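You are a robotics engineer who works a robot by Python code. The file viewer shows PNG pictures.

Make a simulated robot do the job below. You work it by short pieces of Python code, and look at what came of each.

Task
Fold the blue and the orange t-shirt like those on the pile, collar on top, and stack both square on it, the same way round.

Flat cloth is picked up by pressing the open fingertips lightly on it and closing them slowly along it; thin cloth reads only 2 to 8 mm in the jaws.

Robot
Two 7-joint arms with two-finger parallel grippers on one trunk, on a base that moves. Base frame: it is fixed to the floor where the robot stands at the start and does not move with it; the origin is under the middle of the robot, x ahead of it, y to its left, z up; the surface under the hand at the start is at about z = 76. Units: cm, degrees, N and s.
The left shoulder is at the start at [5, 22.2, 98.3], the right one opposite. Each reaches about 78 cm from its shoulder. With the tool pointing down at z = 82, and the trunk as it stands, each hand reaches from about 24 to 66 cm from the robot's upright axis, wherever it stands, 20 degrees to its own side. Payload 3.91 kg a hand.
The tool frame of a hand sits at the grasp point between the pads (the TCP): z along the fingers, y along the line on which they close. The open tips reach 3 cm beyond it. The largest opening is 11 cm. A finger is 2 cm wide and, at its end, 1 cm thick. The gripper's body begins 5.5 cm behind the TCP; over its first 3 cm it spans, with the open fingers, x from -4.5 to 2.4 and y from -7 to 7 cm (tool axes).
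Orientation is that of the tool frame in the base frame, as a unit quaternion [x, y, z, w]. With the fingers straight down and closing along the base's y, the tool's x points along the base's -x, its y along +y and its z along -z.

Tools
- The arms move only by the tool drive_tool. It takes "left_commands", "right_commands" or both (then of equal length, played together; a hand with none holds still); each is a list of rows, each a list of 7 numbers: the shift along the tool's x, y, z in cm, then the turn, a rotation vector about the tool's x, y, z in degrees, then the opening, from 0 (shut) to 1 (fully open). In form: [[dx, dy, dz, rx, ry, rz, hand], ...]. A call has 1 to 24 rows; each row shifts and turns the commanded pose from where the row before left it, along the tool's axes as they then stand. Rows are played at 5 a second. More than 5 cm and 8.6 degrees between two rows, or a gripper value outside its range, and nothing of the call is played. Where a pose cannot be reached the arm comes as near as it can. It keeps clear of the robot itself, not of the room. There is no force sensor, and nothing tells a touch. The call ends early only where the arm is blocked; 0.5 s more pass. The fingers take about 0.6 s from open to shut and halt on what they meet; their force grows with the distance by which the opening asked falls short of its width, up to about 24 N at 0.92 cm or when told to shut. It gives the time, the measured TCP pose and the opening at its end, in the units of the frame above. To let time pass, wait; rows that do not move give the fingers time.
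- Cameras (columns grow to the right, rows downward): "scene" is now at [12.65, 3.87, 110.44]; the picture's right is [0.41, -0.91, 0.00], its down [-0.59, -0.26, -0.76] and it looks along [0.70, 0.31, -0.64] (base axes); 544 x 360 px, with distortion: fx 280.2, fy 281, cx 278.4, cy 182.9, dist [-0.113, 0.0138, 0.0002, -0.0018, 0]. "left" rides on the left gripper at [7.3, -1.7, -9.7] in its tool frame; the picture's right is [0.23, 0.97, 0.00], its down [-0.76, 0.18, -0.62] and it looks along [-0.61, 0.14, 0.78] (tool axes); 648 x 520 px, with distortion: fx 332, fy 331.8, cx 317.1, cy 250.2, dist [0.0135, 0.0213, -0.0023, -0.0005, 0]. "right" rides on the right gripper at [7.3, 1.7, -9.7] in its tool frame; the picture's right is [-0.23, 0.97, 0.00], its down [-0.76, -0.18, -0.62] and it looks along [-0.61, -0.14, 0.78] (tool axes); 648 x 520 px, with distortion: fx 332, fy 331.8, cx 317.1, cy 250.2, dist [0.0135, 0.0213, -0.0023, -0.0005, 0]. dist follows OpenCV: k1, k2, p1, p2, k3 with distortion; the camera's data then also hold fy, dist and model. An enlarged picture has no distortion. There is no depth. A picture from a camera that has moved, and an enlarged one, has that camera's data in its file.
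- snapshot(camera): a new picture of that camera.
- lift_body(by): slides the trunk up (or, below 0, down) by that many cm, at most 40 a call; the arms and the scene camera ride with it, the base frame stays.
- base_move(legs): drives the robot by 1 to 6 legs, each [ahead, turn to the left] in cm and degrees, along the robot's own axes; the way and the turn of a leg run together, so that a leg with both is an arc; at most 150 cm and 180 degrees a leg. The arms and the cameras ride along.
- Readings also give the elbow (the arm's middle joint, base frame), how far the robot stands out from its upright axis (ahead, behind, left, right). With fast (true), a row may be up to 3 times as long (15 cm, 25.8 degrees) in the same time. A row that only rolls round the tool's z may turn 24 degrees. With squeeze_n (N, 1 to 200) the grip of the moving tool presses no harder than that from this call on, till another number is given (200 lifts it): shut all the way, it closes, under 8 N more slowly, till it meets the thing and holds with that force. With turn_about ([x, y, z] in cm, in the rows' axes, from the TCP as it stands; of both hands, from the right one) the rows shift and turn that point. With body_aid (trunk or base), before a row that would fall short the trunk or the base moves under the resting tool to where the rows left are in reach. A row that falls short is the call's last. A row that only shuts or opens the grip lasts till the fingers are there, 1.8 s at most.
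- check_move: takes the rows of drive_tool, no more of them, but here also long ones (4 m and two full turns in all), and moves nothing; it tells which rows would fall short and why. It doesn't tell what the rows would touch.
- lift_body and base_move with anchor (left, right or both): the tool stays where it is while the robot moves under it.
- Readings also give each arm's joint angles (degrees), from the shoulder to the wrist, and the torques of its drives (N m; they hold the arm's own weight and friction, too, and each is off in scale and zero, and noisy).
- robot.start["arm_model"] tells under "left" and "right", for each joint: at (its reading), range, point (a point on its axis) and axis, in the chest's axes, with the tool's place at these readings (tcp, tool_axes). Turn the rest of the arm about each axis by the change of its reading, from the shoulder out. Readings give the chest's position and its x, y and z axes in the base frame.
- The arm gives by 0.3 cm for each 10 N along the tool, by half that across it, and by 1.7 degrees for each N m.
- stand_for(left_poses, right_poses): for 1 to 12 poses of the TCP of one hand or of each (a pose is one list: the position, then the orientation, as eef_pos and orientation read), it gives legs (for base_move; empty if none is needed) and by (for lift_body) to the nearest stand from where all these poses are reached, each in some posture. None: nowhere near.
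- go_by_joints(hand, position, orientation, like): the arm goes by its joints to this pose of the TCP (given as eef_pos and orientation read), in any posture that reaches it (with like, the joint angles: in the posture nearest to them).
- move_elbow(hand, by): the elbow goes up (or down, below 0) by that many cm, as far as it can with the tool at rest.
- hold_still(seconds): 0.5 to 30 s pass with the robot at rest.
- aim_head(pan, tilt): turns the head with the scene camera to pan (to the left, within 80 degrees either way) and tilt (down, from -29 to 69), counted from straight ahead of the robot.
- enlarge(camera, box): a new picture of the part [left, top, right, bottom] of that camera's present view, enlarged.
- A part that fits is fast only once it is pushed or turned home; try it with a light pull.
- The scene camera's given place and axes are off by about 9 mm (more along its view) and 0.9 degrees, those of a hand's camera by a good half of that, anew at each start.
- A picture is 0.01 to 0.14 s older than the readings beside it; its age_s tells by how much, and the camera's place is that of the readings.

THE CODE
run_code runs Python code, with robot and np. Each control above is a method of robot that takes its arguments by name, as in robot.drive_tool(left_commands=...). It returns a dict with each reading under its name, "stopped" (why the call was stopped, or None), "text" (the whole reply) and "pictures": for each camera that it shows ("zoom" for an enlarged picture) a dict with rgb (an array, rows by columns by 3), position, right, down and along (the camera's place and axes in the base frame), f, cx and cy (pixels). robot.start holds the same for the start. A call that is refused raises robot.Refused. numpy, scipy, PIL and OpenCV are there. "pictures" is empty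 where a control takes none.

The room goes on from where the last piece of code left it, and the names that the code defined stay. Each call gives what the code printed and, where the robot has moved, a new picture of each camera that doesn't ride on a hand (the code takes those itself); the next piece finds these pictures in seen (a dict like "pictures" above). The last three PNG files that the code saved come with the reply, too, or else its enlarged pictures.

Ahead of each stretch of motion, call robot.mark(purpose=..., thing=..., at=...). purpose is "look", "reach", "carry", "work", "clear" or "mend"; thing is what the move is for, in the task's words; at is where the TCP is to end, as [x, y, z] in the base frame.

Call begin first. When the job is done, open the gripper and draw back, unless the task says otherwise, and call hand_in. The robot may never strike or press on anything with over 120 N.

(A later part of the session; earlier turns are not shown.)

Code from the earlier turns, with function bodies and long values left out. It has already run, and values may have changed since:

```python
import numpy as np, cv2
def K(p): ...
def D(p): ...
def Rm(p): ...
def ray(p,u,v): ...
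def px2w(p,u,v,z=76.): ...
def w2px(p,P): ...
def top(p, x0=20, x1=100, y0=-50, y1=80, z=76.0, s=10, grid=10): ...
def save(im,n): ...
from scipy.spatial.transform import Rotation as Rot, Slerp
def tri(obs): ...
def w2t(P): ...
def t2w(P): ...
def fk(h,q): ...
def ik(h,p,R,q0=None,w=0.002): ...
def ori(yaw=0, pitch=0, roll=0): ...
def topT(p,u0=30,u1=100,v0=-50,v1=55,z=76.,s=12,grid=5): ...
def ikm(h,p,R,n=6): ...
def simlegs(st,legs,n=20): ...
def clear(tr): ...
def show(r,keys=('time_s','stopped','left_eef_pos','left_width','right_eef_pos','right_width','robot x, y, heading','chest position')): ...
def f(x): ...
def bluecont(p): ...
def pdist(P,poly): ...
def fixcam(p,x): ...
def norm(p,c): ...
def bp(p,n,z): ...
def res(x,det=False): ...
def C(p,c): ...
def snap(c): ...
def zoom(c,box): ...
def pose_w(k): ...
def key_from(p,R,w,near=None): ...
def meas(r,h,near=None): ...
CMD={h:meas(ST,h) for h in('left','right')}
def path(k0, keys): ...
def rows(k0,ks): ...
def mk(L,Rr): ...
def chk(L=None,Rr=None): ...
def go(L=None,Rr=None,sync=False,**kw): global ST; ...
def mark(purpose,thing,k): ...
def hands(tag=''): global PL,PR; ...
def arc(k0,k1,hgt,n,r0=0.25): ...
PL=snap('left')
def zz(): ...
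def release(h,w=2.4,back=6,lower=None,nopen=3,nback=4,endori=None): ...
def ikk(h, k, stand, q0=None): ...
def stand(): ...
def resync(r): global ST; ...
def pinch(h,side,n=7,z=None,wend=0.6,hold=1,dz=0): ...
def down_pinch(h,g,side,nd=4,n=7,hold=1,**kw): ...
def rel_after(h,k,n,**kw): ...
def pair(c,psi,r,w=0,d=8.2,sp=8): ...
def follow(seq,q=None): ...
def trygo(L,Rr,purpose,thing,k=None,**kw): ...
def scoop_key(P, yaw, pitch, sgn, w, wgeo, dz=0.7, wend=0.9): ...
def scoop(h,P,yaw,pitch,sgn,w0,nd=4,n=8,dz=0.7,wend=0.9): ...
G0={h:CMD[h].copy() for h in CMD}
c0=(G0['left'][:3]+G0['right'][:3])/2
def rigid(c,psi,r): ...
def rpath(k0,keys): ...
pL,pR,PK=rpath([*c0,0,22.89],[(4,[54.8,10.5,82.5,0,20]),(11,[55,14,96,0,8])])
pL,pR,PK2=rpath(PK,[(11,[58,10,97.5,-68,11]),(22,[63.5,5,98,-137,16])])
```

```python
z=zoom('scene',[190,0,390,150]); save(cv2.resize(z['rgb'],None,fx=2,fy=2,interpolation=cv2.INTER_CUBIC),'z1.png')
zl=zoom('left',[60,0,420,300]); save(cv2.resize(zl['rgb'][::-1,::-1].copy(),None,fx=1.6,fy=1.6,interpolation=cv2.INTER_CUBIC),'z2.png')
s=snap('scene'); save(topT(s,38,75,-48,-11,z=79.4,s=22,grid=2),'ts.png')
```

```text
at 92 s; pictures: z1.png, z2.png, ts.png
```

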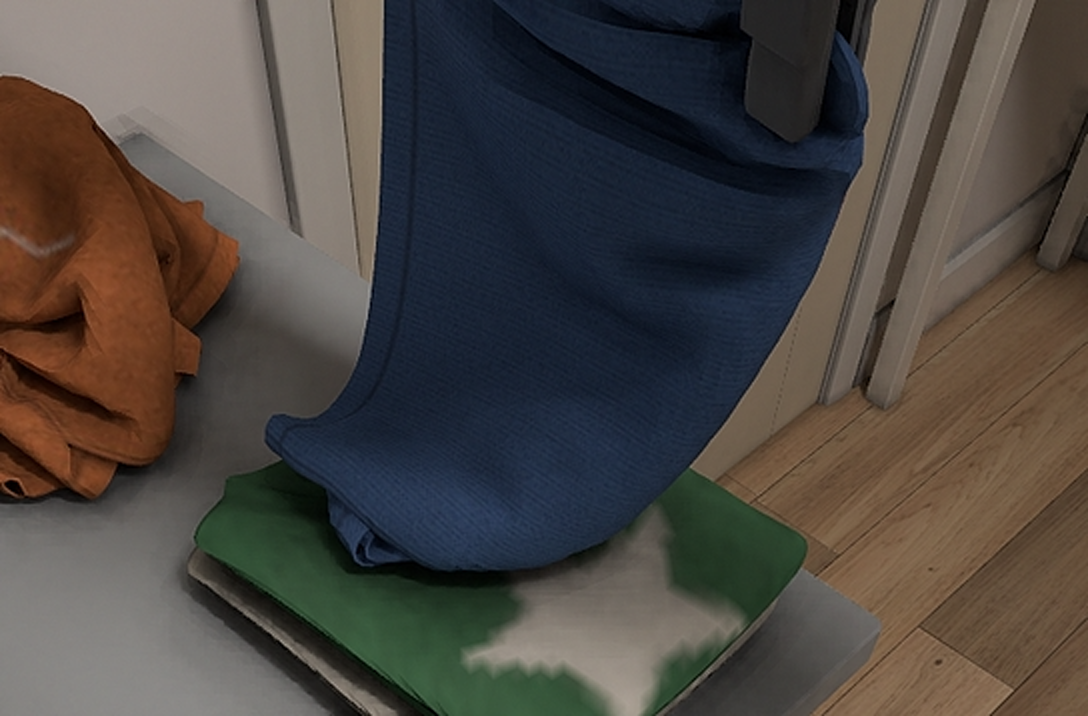

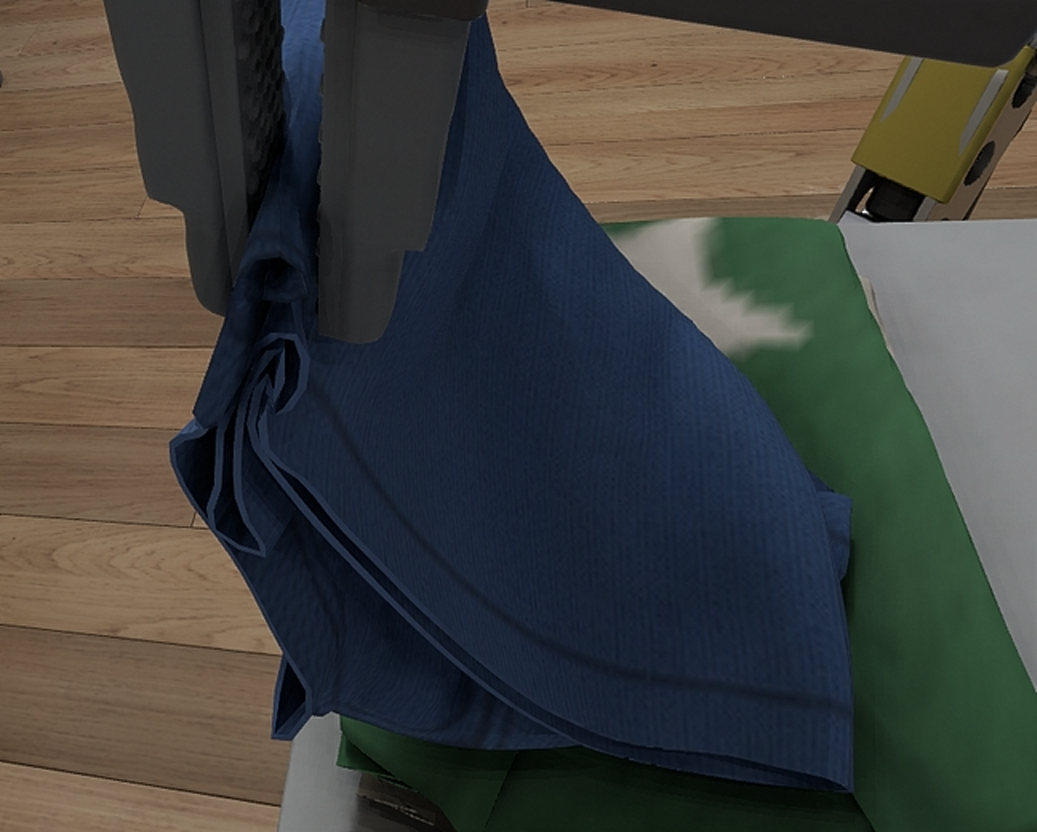

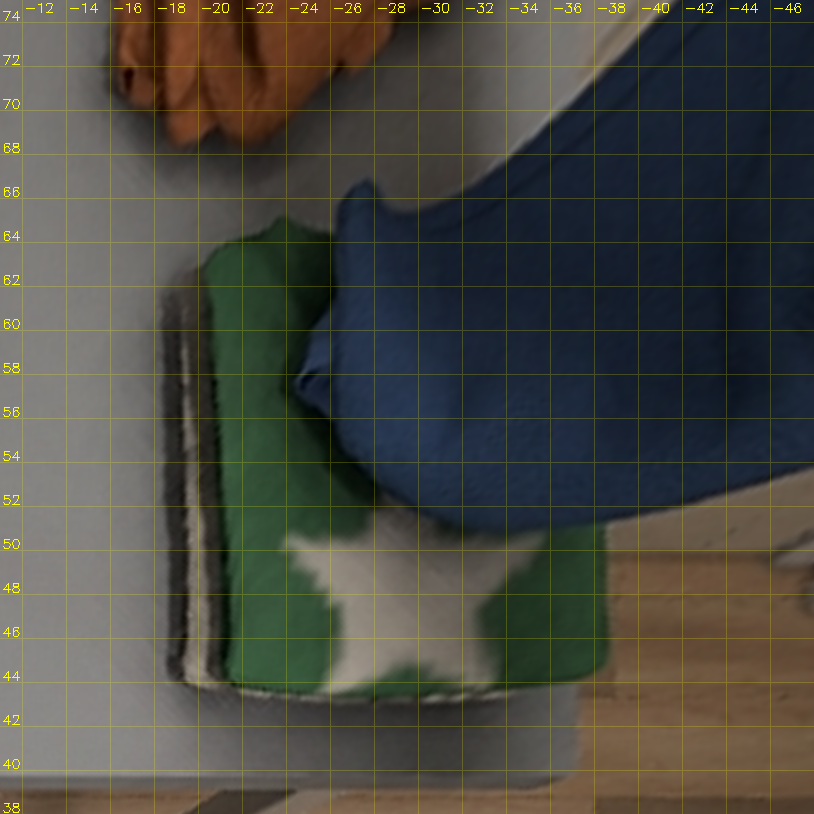

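```python
mark('mend','blue t-shirt',[50,14,77,-90,0,15,0])
resync(robot.lift_body(by=11)); hands()
z=zoom('scene',[180,0,400,170]); save(cv2.resize(z['rgb'],None,fx=2,fy=2,interpolation=cv2.INTER_CUBIC),'z1.png')
```

```text
None t 94.0 stand [ 19.89   4.81 -44.72 117.43] {'left': array([  62.22,  -34.94,  108.78, -182.23,    7.88,   16.05,    0.  ]), 'right': array([  47.03,  -34.95,  108.98, -182.35,   -7.8 ,   15.9 ,    0.  ])}
at 95 s; pictures: scene, h.png, z1.png
```

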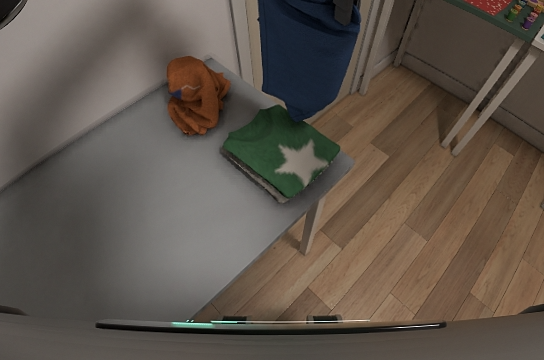

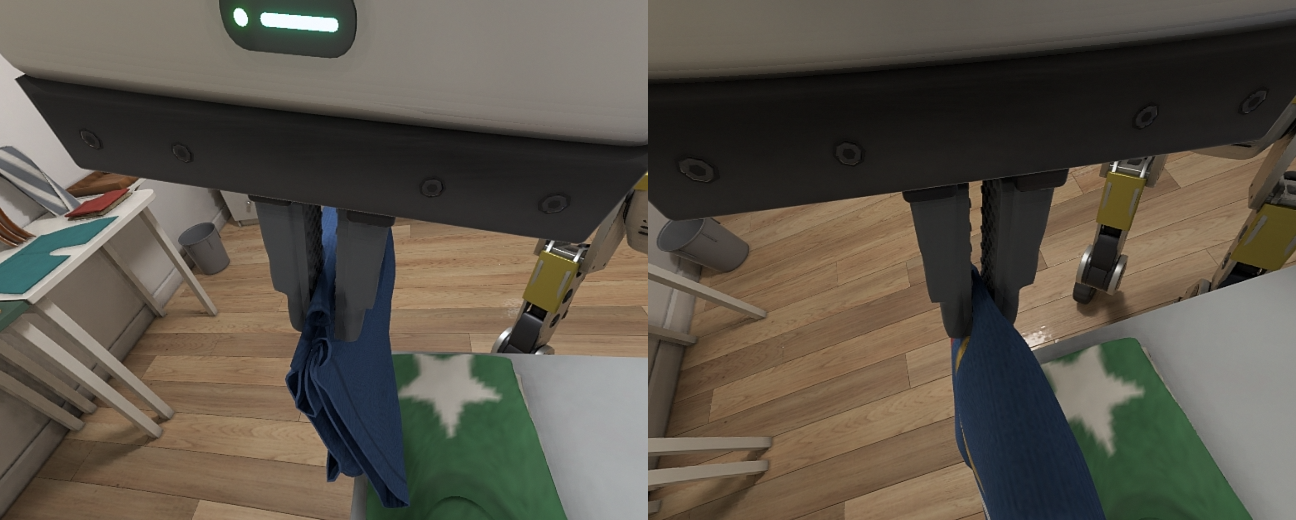

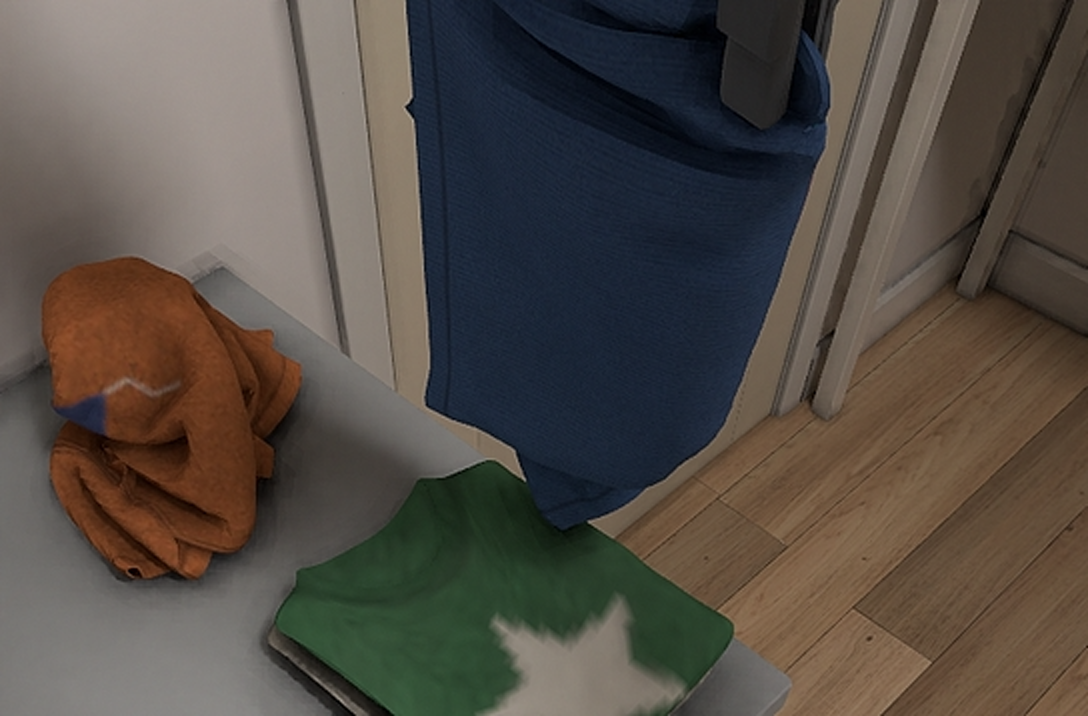

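```python
G0={h:CMD[h].copy() for h in CMD}; c0=(G0['left'][:3]+G0['right'][:3])/2
G0['left'][3:5]=[-182.3,8]; G0['right'][3:5]=[-182.3,-8]
# relative pose wanted after the base turn: pair square to the table
st0=stand(); Rb=Rot.from_euler('z',st0[2],degrees=True).as_matrix()
c=np.r_[st0[:2],0]+Rb@np.array([49,11,0]); c[2]=113
pL,pR,PK=rpath([*c0,0,16],[(3,[c0[0]-1,c0[1]+1.5,112,5,16]),(9,[*c,90+2.3+st0[2]-2,16])])
print(c)
if trygo(pL,pR,'mend','blue t-shirt',k=[48,27,77,-90,8,15,0]):
    resync(robot.base_move(legs=[[0,round(float(-st0[2]),1)]]))
```

```text
[ 62.45 -21.85 113.  ]
too long left_commands (np.float64(3.892821503873746), np.float64(8.801530373670264))
at 95 s; pictures: none, as the robot has not moved
```

```python
pL,pR,PK=rpath([*c0,0,16],[(4,[c0[0]-1,c0[1]+1.5,112,8,16]),(11,[*c,90+2.3+st0[2]-2,16])])
if trygo(pL,pR,'mend','blue t-shirt',k=[48,27,77,-90,8,15,0]):
    resync(robot.base_move(legs=[[0,round(float(-st0[2]),1)]]))
```

```text
left cmd [  67.76  -16.42  112.9  -136.72    8.     16.      0.  ] is [  67.73  -16.4   113.07 -136.81    7.97   16.26    0.83] tq [11.03 -0.4   6.55 -1.71 -0.21  0.31  0.1 ]
right cmd [  57.14  -27.27  113.1  -136.72   -8.     16.      0.  ] is [  56.93  -27.13  113.26 -136.75   -7.98   16.06    0.64] tq [12.56  2.08  4.5  -3.04 -0.17 -0.21  0.02]
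t 97.8 stopped None chest z 117.41
None t 100.7 stand [ 19.88   4.86  -0.22 117.41] {'left': array([ 68.9 ,  23.19, 113.  , -92.2 ,   7.75,  16.13,   0.  ]), 'right': array([ 68.9 ,   8.01, 113.18, -91.96,  -7.98,  16.07,   0.  ])}
at 101 s; pictures: scene
```

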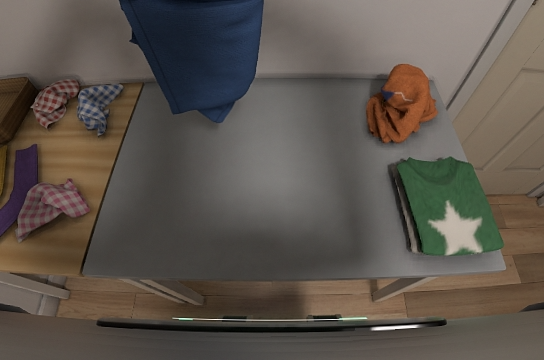

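```python
G0={h:CMD[h].copy() for h in CMD}; c0=(G0['left'][:3]+G0['right'][:3])/2
G0['left'][3:5]=[-92,8]; G0['right'][3:5]=[-92,-8]
pL,pR,PK=rpath([*c0,0,16],[(5,[76.5,19,106.5,0,20]),(8,[73.5,19.5,101.5,0,20]),(15,[59,19.5,87,0,17]),(21,[48.5,19.5,77.3,0,14])])
if trygo(pL,pR,'mend','blue t-shirt'):
    hands(); s=snap('scene'); save(topT(s,38,95,-20,42,z=76.6,s=16),'ts.png')
```

```text
left cmd [ 48.5   27.09  77.21 -92.     8.    14.     0.  ] is [ 48.45  26.96  77.47 -91.73   8.08  14.19   0.82] tq [4.32 4.06 3.1  3.52 0.13 0.13 0.06]
right cmd [ 48.5   11.91  77.39 -92.    -8.    14.     0.  ] is [ 48.61  11.99  77.33 -92.04  -8.16  14.18   0.62] tq [ 9.35 -0.82  3.69  0.91 -0.02 -0.04  0.02]
t 106.7 stopped None chest z 117.46
at 107 s; pictures: scene, h.png, ts.png
```

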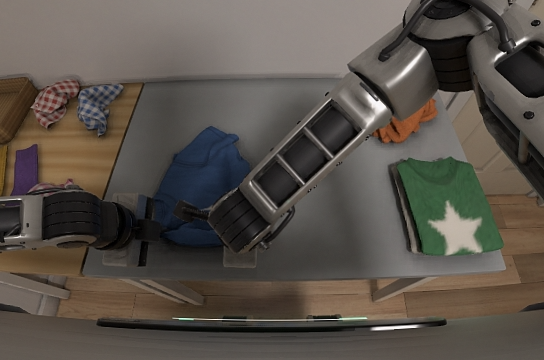

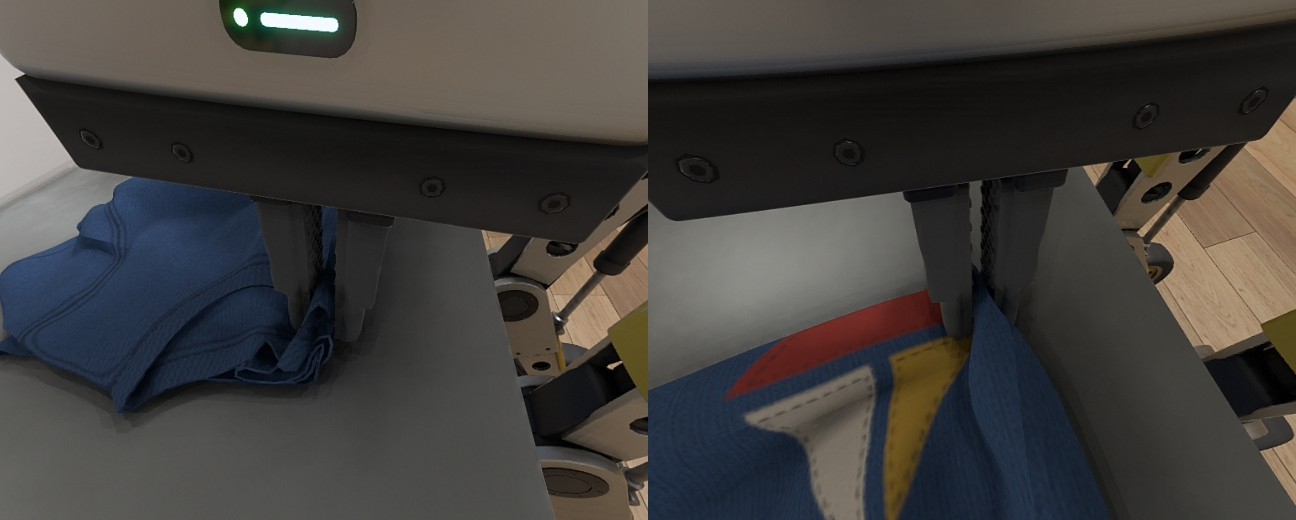

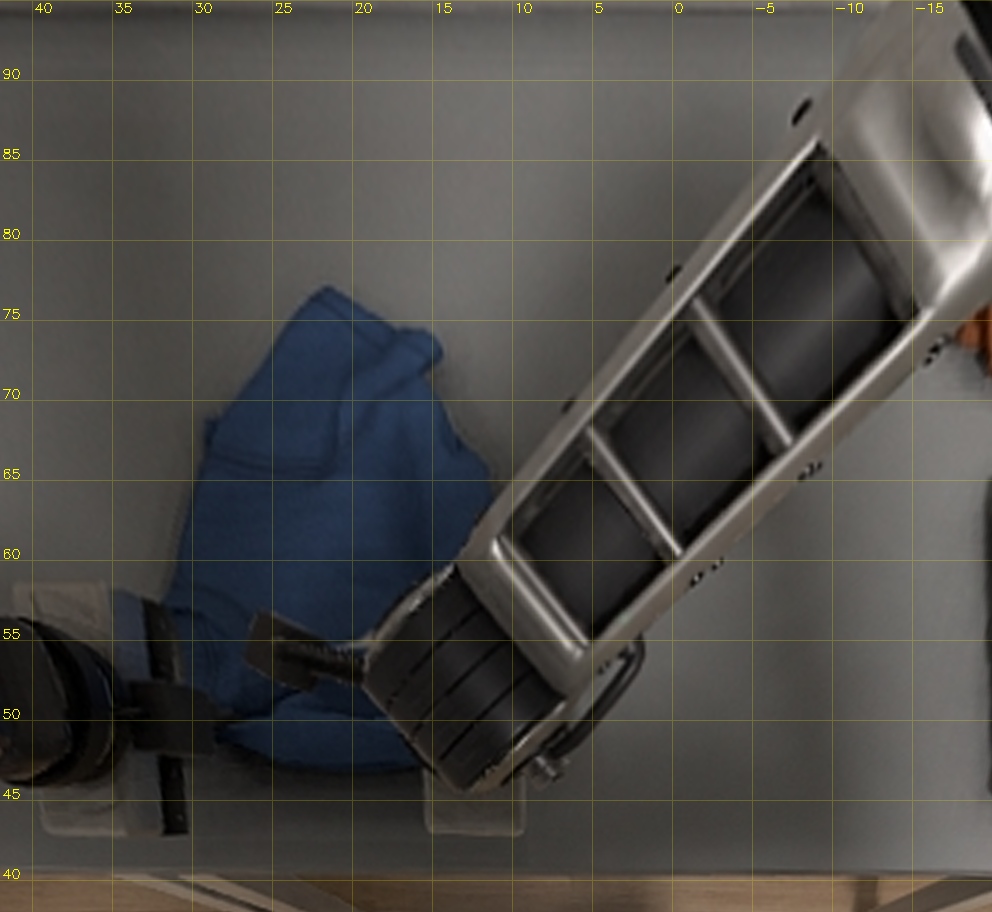

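```python
def unscoop(h,w=4.0,r1=3,dz=0.2):
    k0=CMD[h].copy(); y0=ori(*k0[3:6])[:,1]; sg=np.sign(k0[5]); P=k0[:3]+sg*y0*0.4
    k1=k0.copy(); k1[5]=sg*r1; k1[6]=w; k1[:3]=P-sg*ori(*k1[3:6])[:,1]*w/2+[0,0,dz]; return k1
aL=unscoop('left'); aR=unscoop('right')
pL=path(CMD['left'],[(4,aL),(7,aL+[0,0.5,4.5,0,0,0,0]),(14,[51,33,86,-45,0,0,4])])
pR=path(CMD['right'],[(4,aR),(7,aR+[0,-0.5,4.5,0,0,0,0]),(14,[54,-6,88,-85,0,0,4])])
if trygo(pL,pR,'mend','blue t-shirt'):
    hands(); s=snap('scene'); z=zoom('scene',[130,110,330,270]); save(topT(z,40,82,0,42,z=76.9,s=22,grid=2),'ts.png')
```

```text
too long left_commands (np.float64(1.9545838930933004), np.float64(9.709767292334211))
at 107 s; pictures: none, as the robot has not moved
```

```python
pL=path(CMD['left'],[(4,aL),(7,aL+[0,0.5,4.5,4,0,0,0]),(15,[51,33,86,-45,0,0,4])])
pR=path(CMD['right'],[(4,aR),(7,aR+[0,-0.5,4.5,0,0,0,0]),(15,[54,-6,88,-85,0,0,4])])
if trygo(pL,pR,'mend','blue t-shirt'):
    hands(); s=snap('scene'); z=zoom('scene',[130,110,330,270]); save(topT(z,40,82,0,42,z=76.9,s=22,grid=2),'ts.png')
```

```text
left cmd [ 51.  33.  86. -45.  -0.   0.   4.] is [ 50.99  33.01  86.03 -44.8   -0.11  -0.04   4.01] tq [ 5.89  2.94  5.41  1.64 -0.1   0.11  0.06]
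right cmd [ 54.  -6.  88. -85.   0.   0.   4.] is [ 54.12  -6.01  88.04 -85.15  -0.     0.     4.03] tq [10.57 -0.71  3.85 -0.44 -0.05  0.08  0.06]
t 110.3 stopped None chest z 117.39
at 110 s; pictures: scene, h.png, ts.png
```

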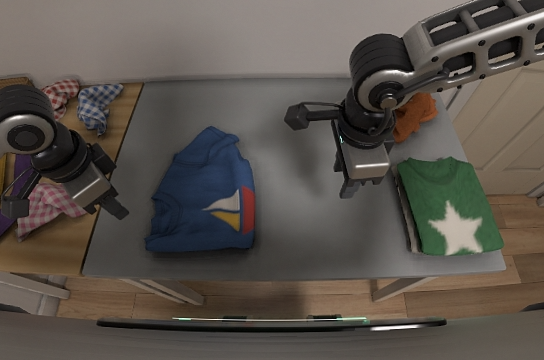

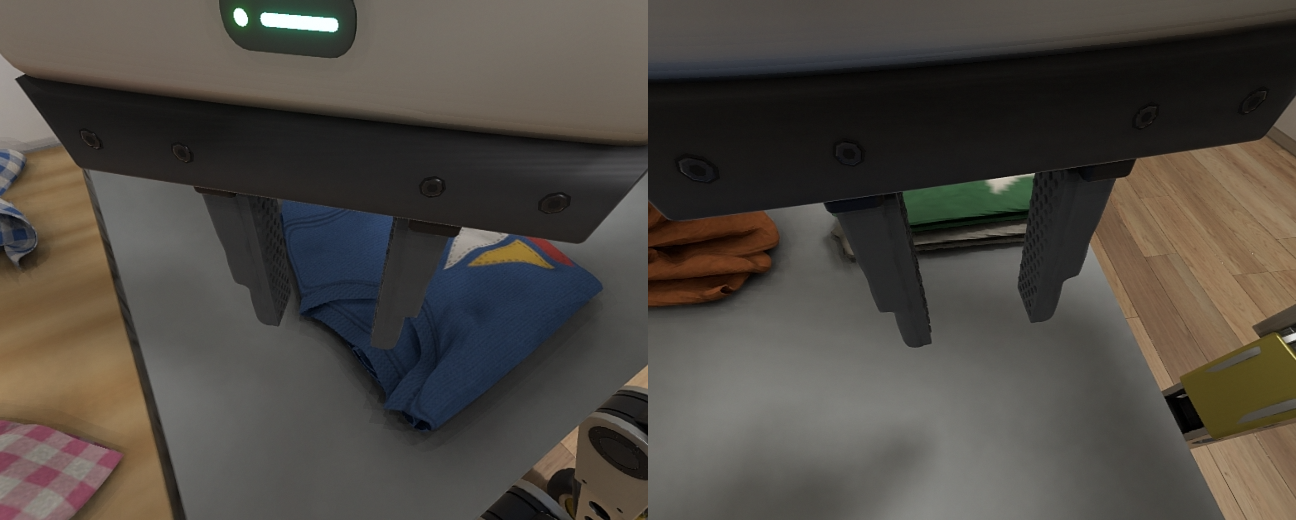

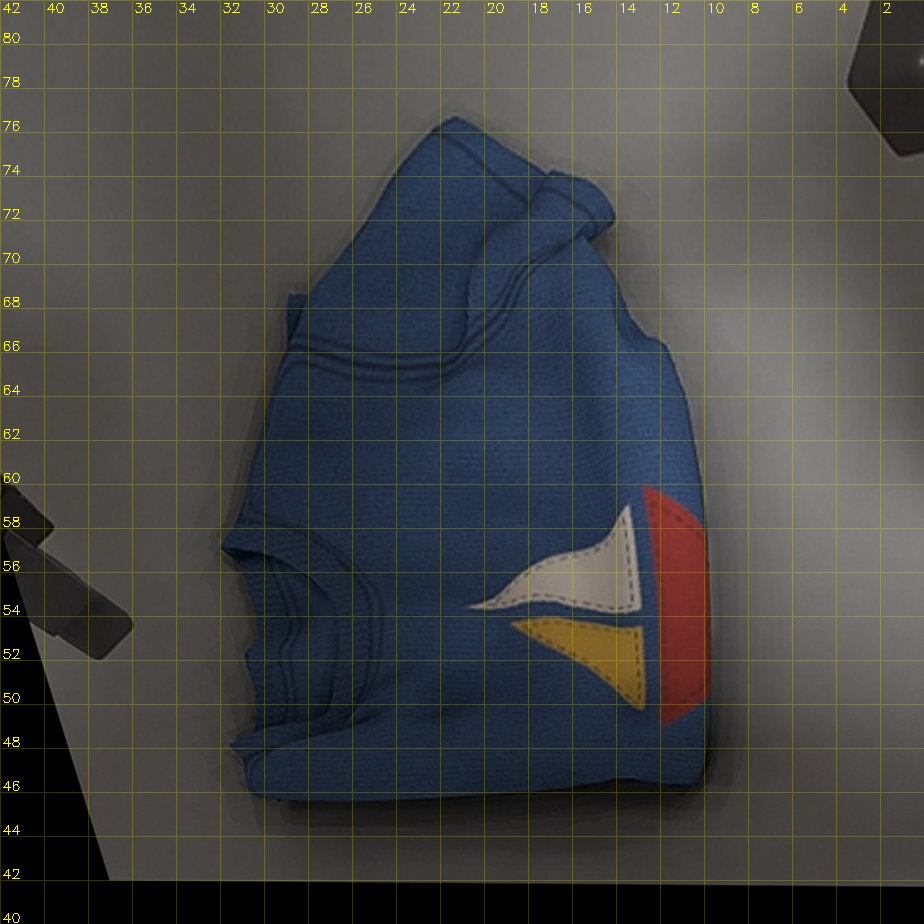

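```python
def rw(u,v): return (647-u,519-v)
def from_top(p,u,v,z): return (p,*w2px(p,t2w([u,v,z]))[0])
Xt,e=tri([(PL,*rw(300,312)),from_top(z,57.1,32,76.9)]); print(w2t(Xt),e)
Xt2,e=tri([(PL,*rw(386,407)),from_top(z,48.1,31.6,76.9)]); print(w2t(Xt2),e)
zl=zoom('left',[190,70,400,260]); save(cv2.resize(zl['rgb'][::-1,::-1].copy(),None,fx=1.6,fy=1.6,interpolation=cv2.INTER_CUBIC),'z2.png')
for k in [[57,-9,78,0,0,0],[57,-9,78,0,0,20],[57,-9,78,0,15,20],[57,-6,78,0,10,30]]:
    q,e=ikk('left',k,stand()); print(k,round(e,2),q.round(0))
```

```text
[57.   31.87 77.18] [0.04, 0.04]
[47.73 30.9  78.23] [0.08, 0.08]
[57, -9, 78, 0, 0, 0] 0.0 [ 60. -12. -88.  66.  60. -85.  79.]
[57, -9, 78, 0, 0, 20] 2.14 [ 60. -23. -90.  52.  56. -98.  77.]
[57, -9, 78, 0, 15, 20] 1.12 [  54.  -23.  -90.   59.   37. -101.   80.]
[57, -6, 78, 0, 10, 30] 1.92 [  54.  -23.  -90.   56.   39. -107.   76.]
at 110 s; pictures: z2.png
```

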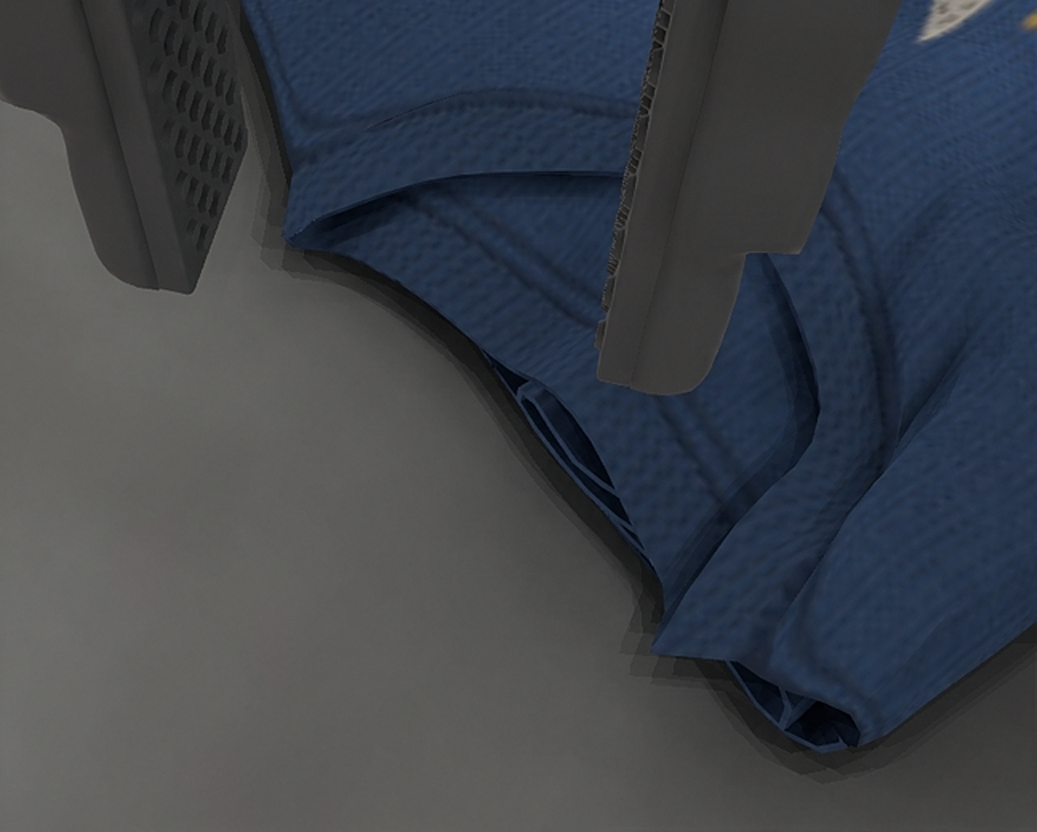

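```python
g=np.array([57.4,30.7,76.7,0,0,0,3.5])
pL=path(CMD['left'],[(8,[57,31,80,-3,0,0,3.5]),(11,g)]); keep=CMD['left']; CMD['left']=g; q=pinch('left',-1,n=6); CMD['left']=keep; pL=pL+[g]+q
pR=path(CMD['right'],[(12,[62,-28,92,-85,0,0,4])]); pR=pR+[pR[-1]]*(len(pL)-len(pR))
if trygo(pL,pR,'mend','blue t-shirt'):
    PL=snap('left'); zl=zoom('left',[180,100,480,340]); save(np.hstack([PL['rgb'][::-1,::-1],zl['rgb'][::-1,::-1]]),'z.png')
```

```text
left cmd [57.4  29.25 76.7   0.    0.    0.    0.  ] is [57.35 29.17 76.77  0.03 -0.23  0.02  0.21] tq [ 8.56  2.37  5.54  1.89 -0.03  0.05  0.06]
right cmd [ 62. -28.  92. -85.   0.   0.   4.] is [ 62.   -27.93  92.06 -85.15  -0.07   0.09   4.03] tq [ 9.64 -2.95  4.79 -1.07  0.05 -0.06  0.01]
t 114.6 stopped None chest z 117.39
at 115 s; pictures: scene, z.png
```

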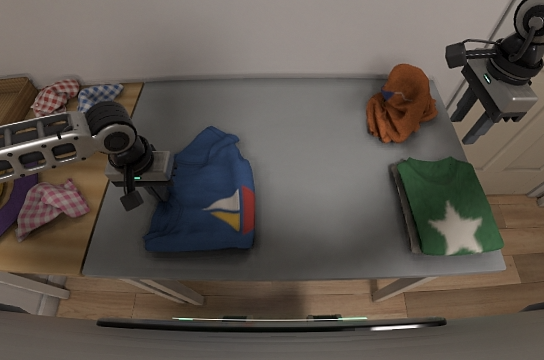

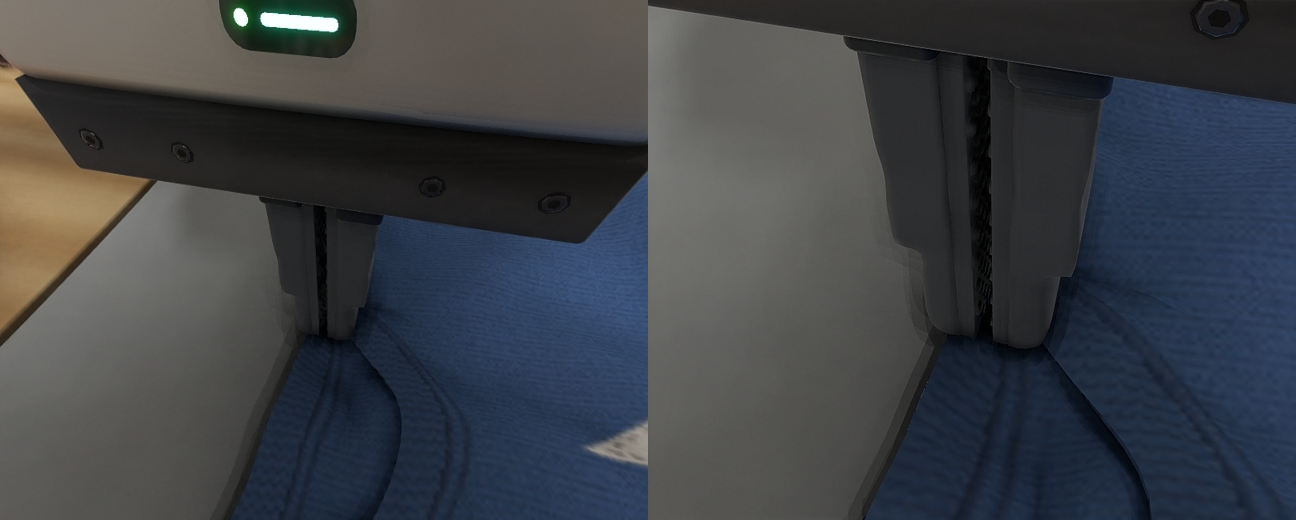

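```python
pL=path(CMD['left'],[(3,[57.4,28.3,80.3,0,0,0,0]),(7,[57.4,24,86.5,0,0,0,0])])
if trygo(pL,None,'mend','blue t-shirt',k=[57,-9,78,0,0,0,0]):
    PL=snap('left'); z=zoom('scene',[100,90,300,270]); save(np.hstack([PL['rgb'][::-1,::-1],cv2.resize(z['rgb'],(790,520))]),'z.png')
```

```text
left cmd [57.4 24.  86.5  0.   0.   0.   0. ] is [57.29 23.86 86.67  0.03 -0.33  0.14  0.21] tq [9.65 1.01 6.22 1.28 0.04 0.1  0.03]
t 116.4 stopped None chest z 117.43
at 117 s; pictures: scene, z.png
```

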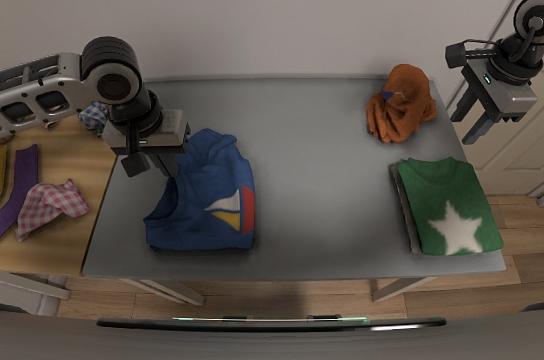

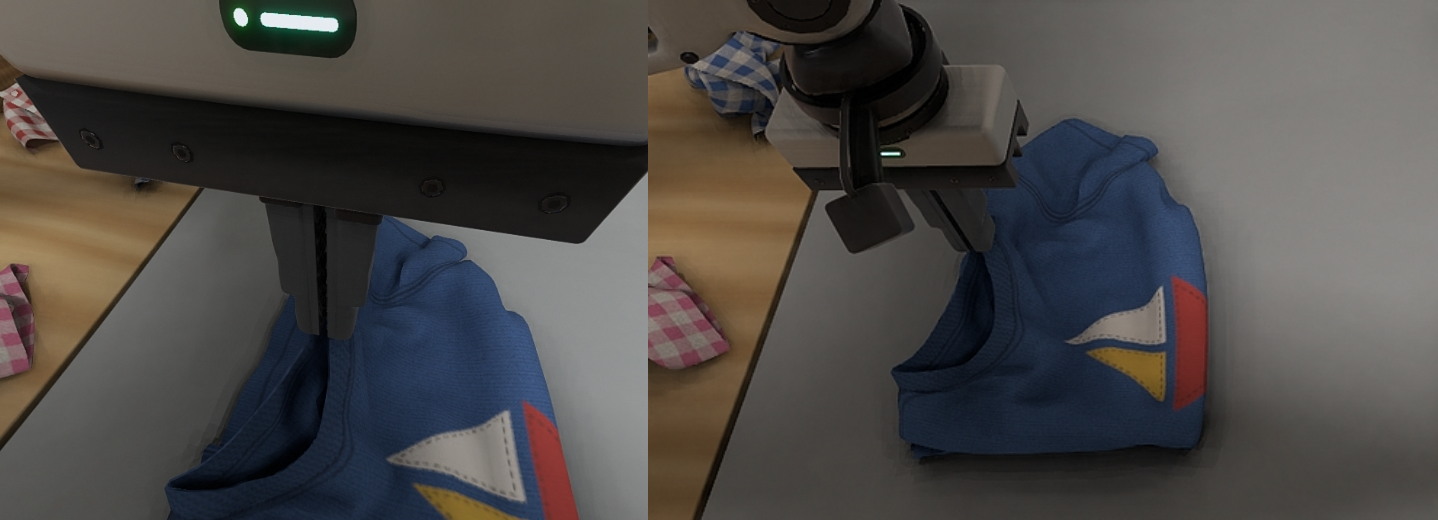

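```python
pL=path(CMD['left'],[(4,[57.4,15,93.5,0,0,0,0]),(8,[57.4,4,93,0,3,0,0]),(12,[57.4,-6,86,0,6,3,0]),(17,[57.4,-12,78,0,8,5,0])])
if trygo(pL,None,'mend','blue t-shirt'):
    PL=snap('left'); s=snap('scene'); save(topT(s,38,90,-22,38,z=76.6,s=16),'ts.png'); save(PL['rgb'][::-1,::-1].copy(),'z.png')
```

```text
left cmd [ 57.4 -12.   78.    0.    8.    5.    0. ] is [ 57.25 -11.96  78.16  -0.31   7.82   4.6    0.21] tq [10.36 -3.57  5.1   2.23 -0.23  0.12  0.09]
t 120.5 stopped None chest z 117.48
at 121 s; pictures: scene, ts.png, z.png
```

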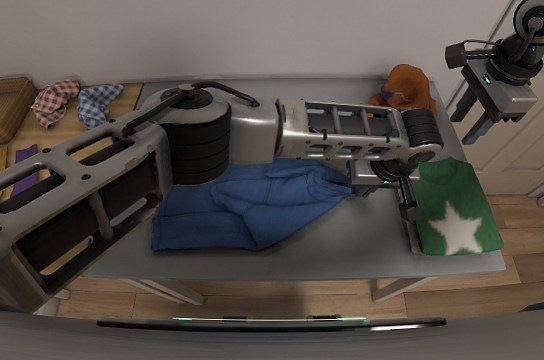

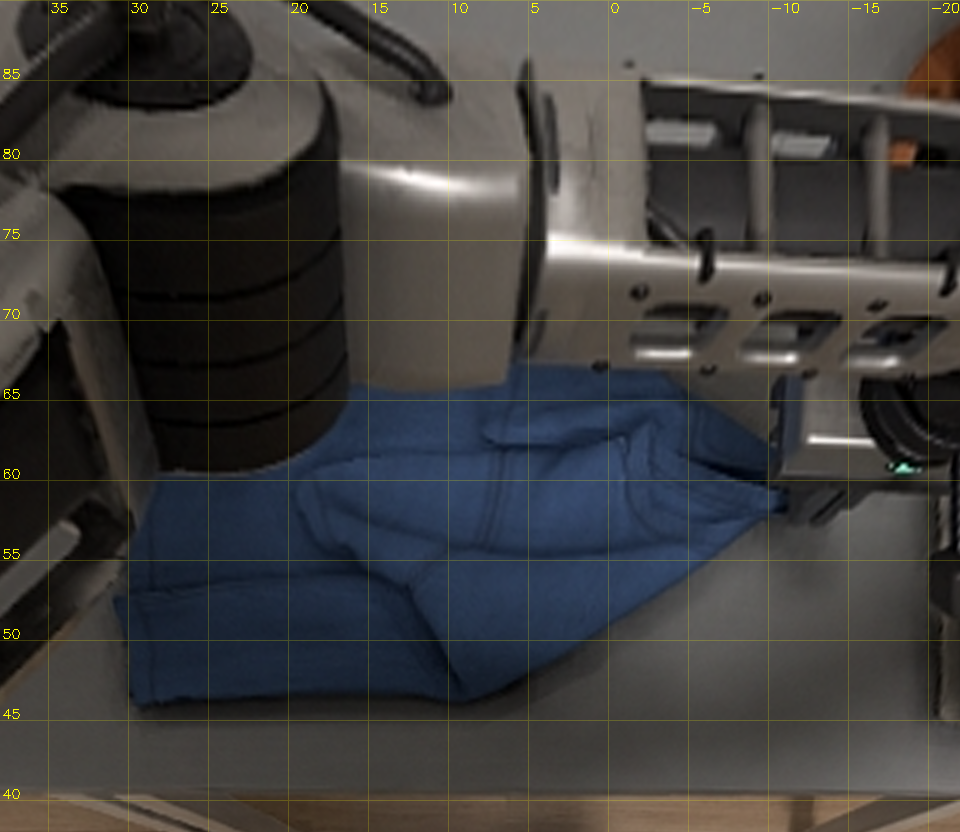

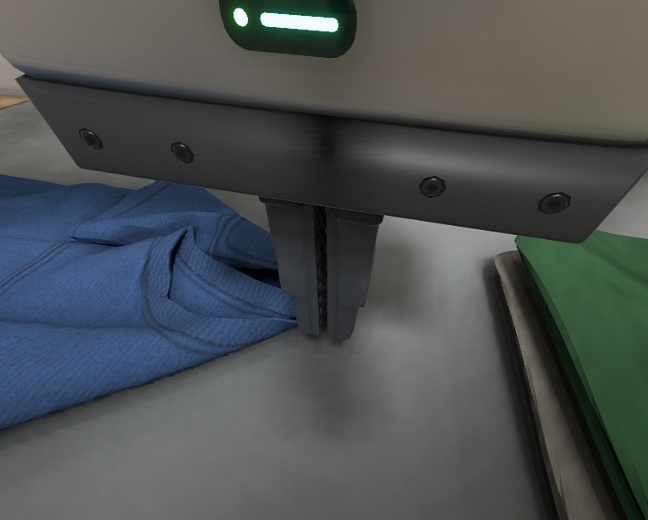

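```python
k=CMD['left'].copy()
pL=path(k,[(2,k+[0,0,0.2,0,0,0,2.2]),(5,k+[0,-0.5,5,0,0,0,3.5]),(12,[58,10,90,-20,0,0,4]),(17,[58,27,90,-40,0,0,4])])
if trygo(pL,None,'mend','blue t-shirt'):
    z=zoom('scene',[130,100,400,280]); save(topT(z,40,82,-18,36,z=76.7,s=22,grid=2),'ts.png'); hands()
```

```text
left cmd [ 58.  27.  90. -40.   0.   0.   4.] is [ 57.91  26.91  90.15 -40.01   0.2   -0.3    3.95] tq [ 9.34  0.49  6.31  0.64 -0.12 -0.09  0.1 ]
t 129.3 stopped None chest z 117.12
at 129 s; pictures: scene, ts.png, h.png
```

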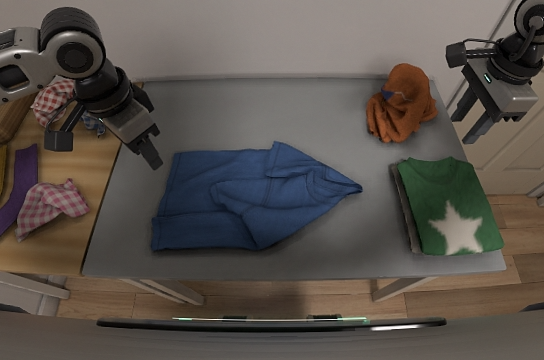

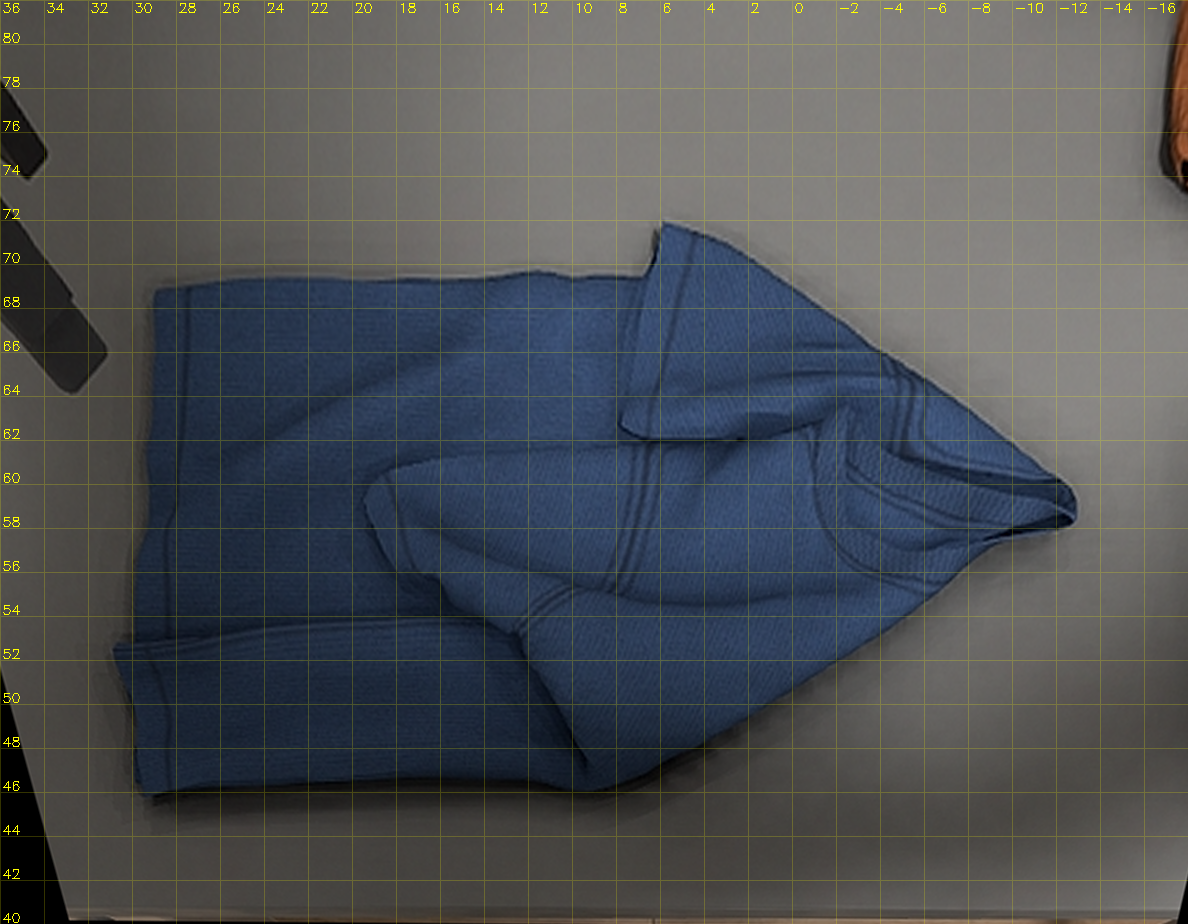

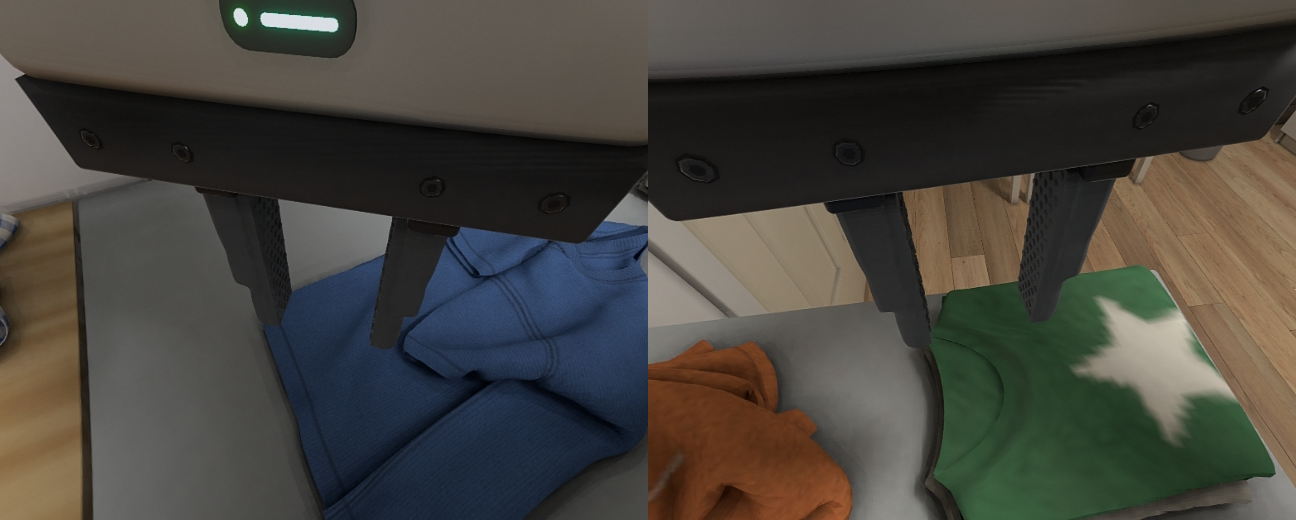

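```python
gR=np.array([64.0,6.0,80.0,0,0,0,3.6])
pR=path(CMD['right'],[(8,[63,-8,87,-35,0,0,3.6]),(14,gR)])
pL=path(CMD['left'],[(14,[55,25,86,-90,0,0,3.5])])
if trygo(pL,pR,'mend','blue t-shirt',k=gR):
    hands(); zr=zoom('right',[150,20,480,300]); save(zr['rgb'][::-1,::-1].copy(),'z.png'); save(topT(PR,54,76,-6,16,z=77.0,s=30,grid=2),'t.png')
```

```text
left cmd [ 55.   25.   86.  -90.    0.    0.    3.5] is [ 54.98  24.89  86.02 -90.04  -0.     0.     3.54] tq [ 9.25  0.6   6.12  1.19  0.02 -0.05  0.05]
right cmd [64.   6.  80.  -0.   0.   0.   3.6] is [64.17  6.   80.13 -0.08 -0.    0.    3.64] tq [12.52 -1.    4.86 -0.77  0.15  0.06 -0.04]
t 132.6 stopped None chest z 117.17
at 133 s; pictures: scene, h.png, z.png, t.png
```

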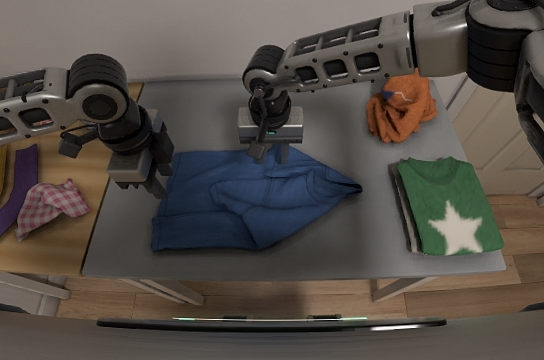

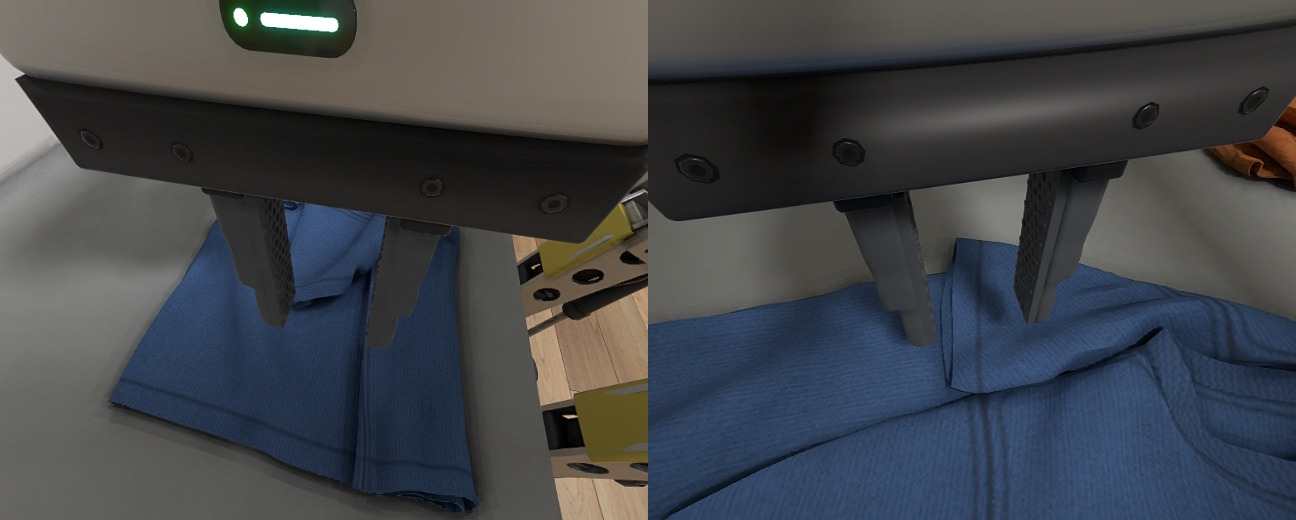

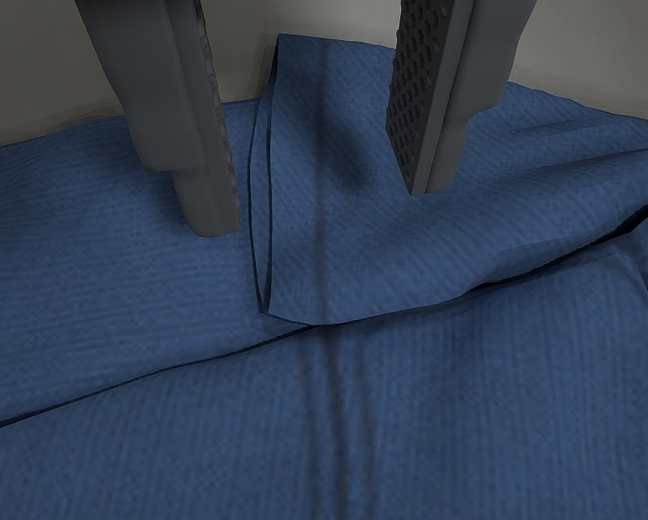

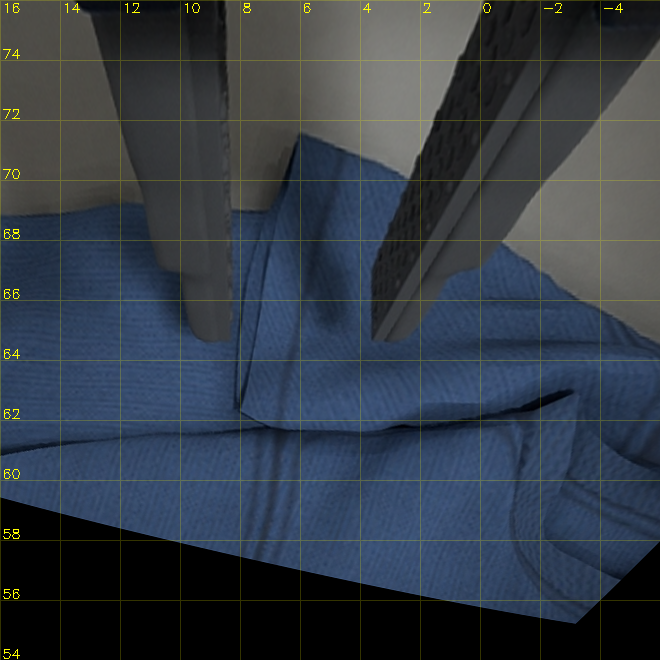

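```python
g=np.array([63.6,6.6,76.55,0,0,0,3.6])
if trygo(None,down_pinch('right',g,-1,n=6),'mend','blue t-shirt'):
    PR=snap('right'); zr=zoom('right',[170,90,470,330]); save(np.hstack([PR['rgb'][::-1,::-1],zr['rgb'][::-1,::-1]]),'z.png')
```

```text
right cmd [63.6   5.1  76.55  0.    0.    0.    0.  ] is [63.66  5.19 76.75 -0.08  0.11 -0.01  0.33] tq [12.99 -0.98  4.24 -0.83  0.08 -0.01  0.01]
t 135.4 stopped None chest z 117.17
at 136 s; pictures: scene, z.png
```

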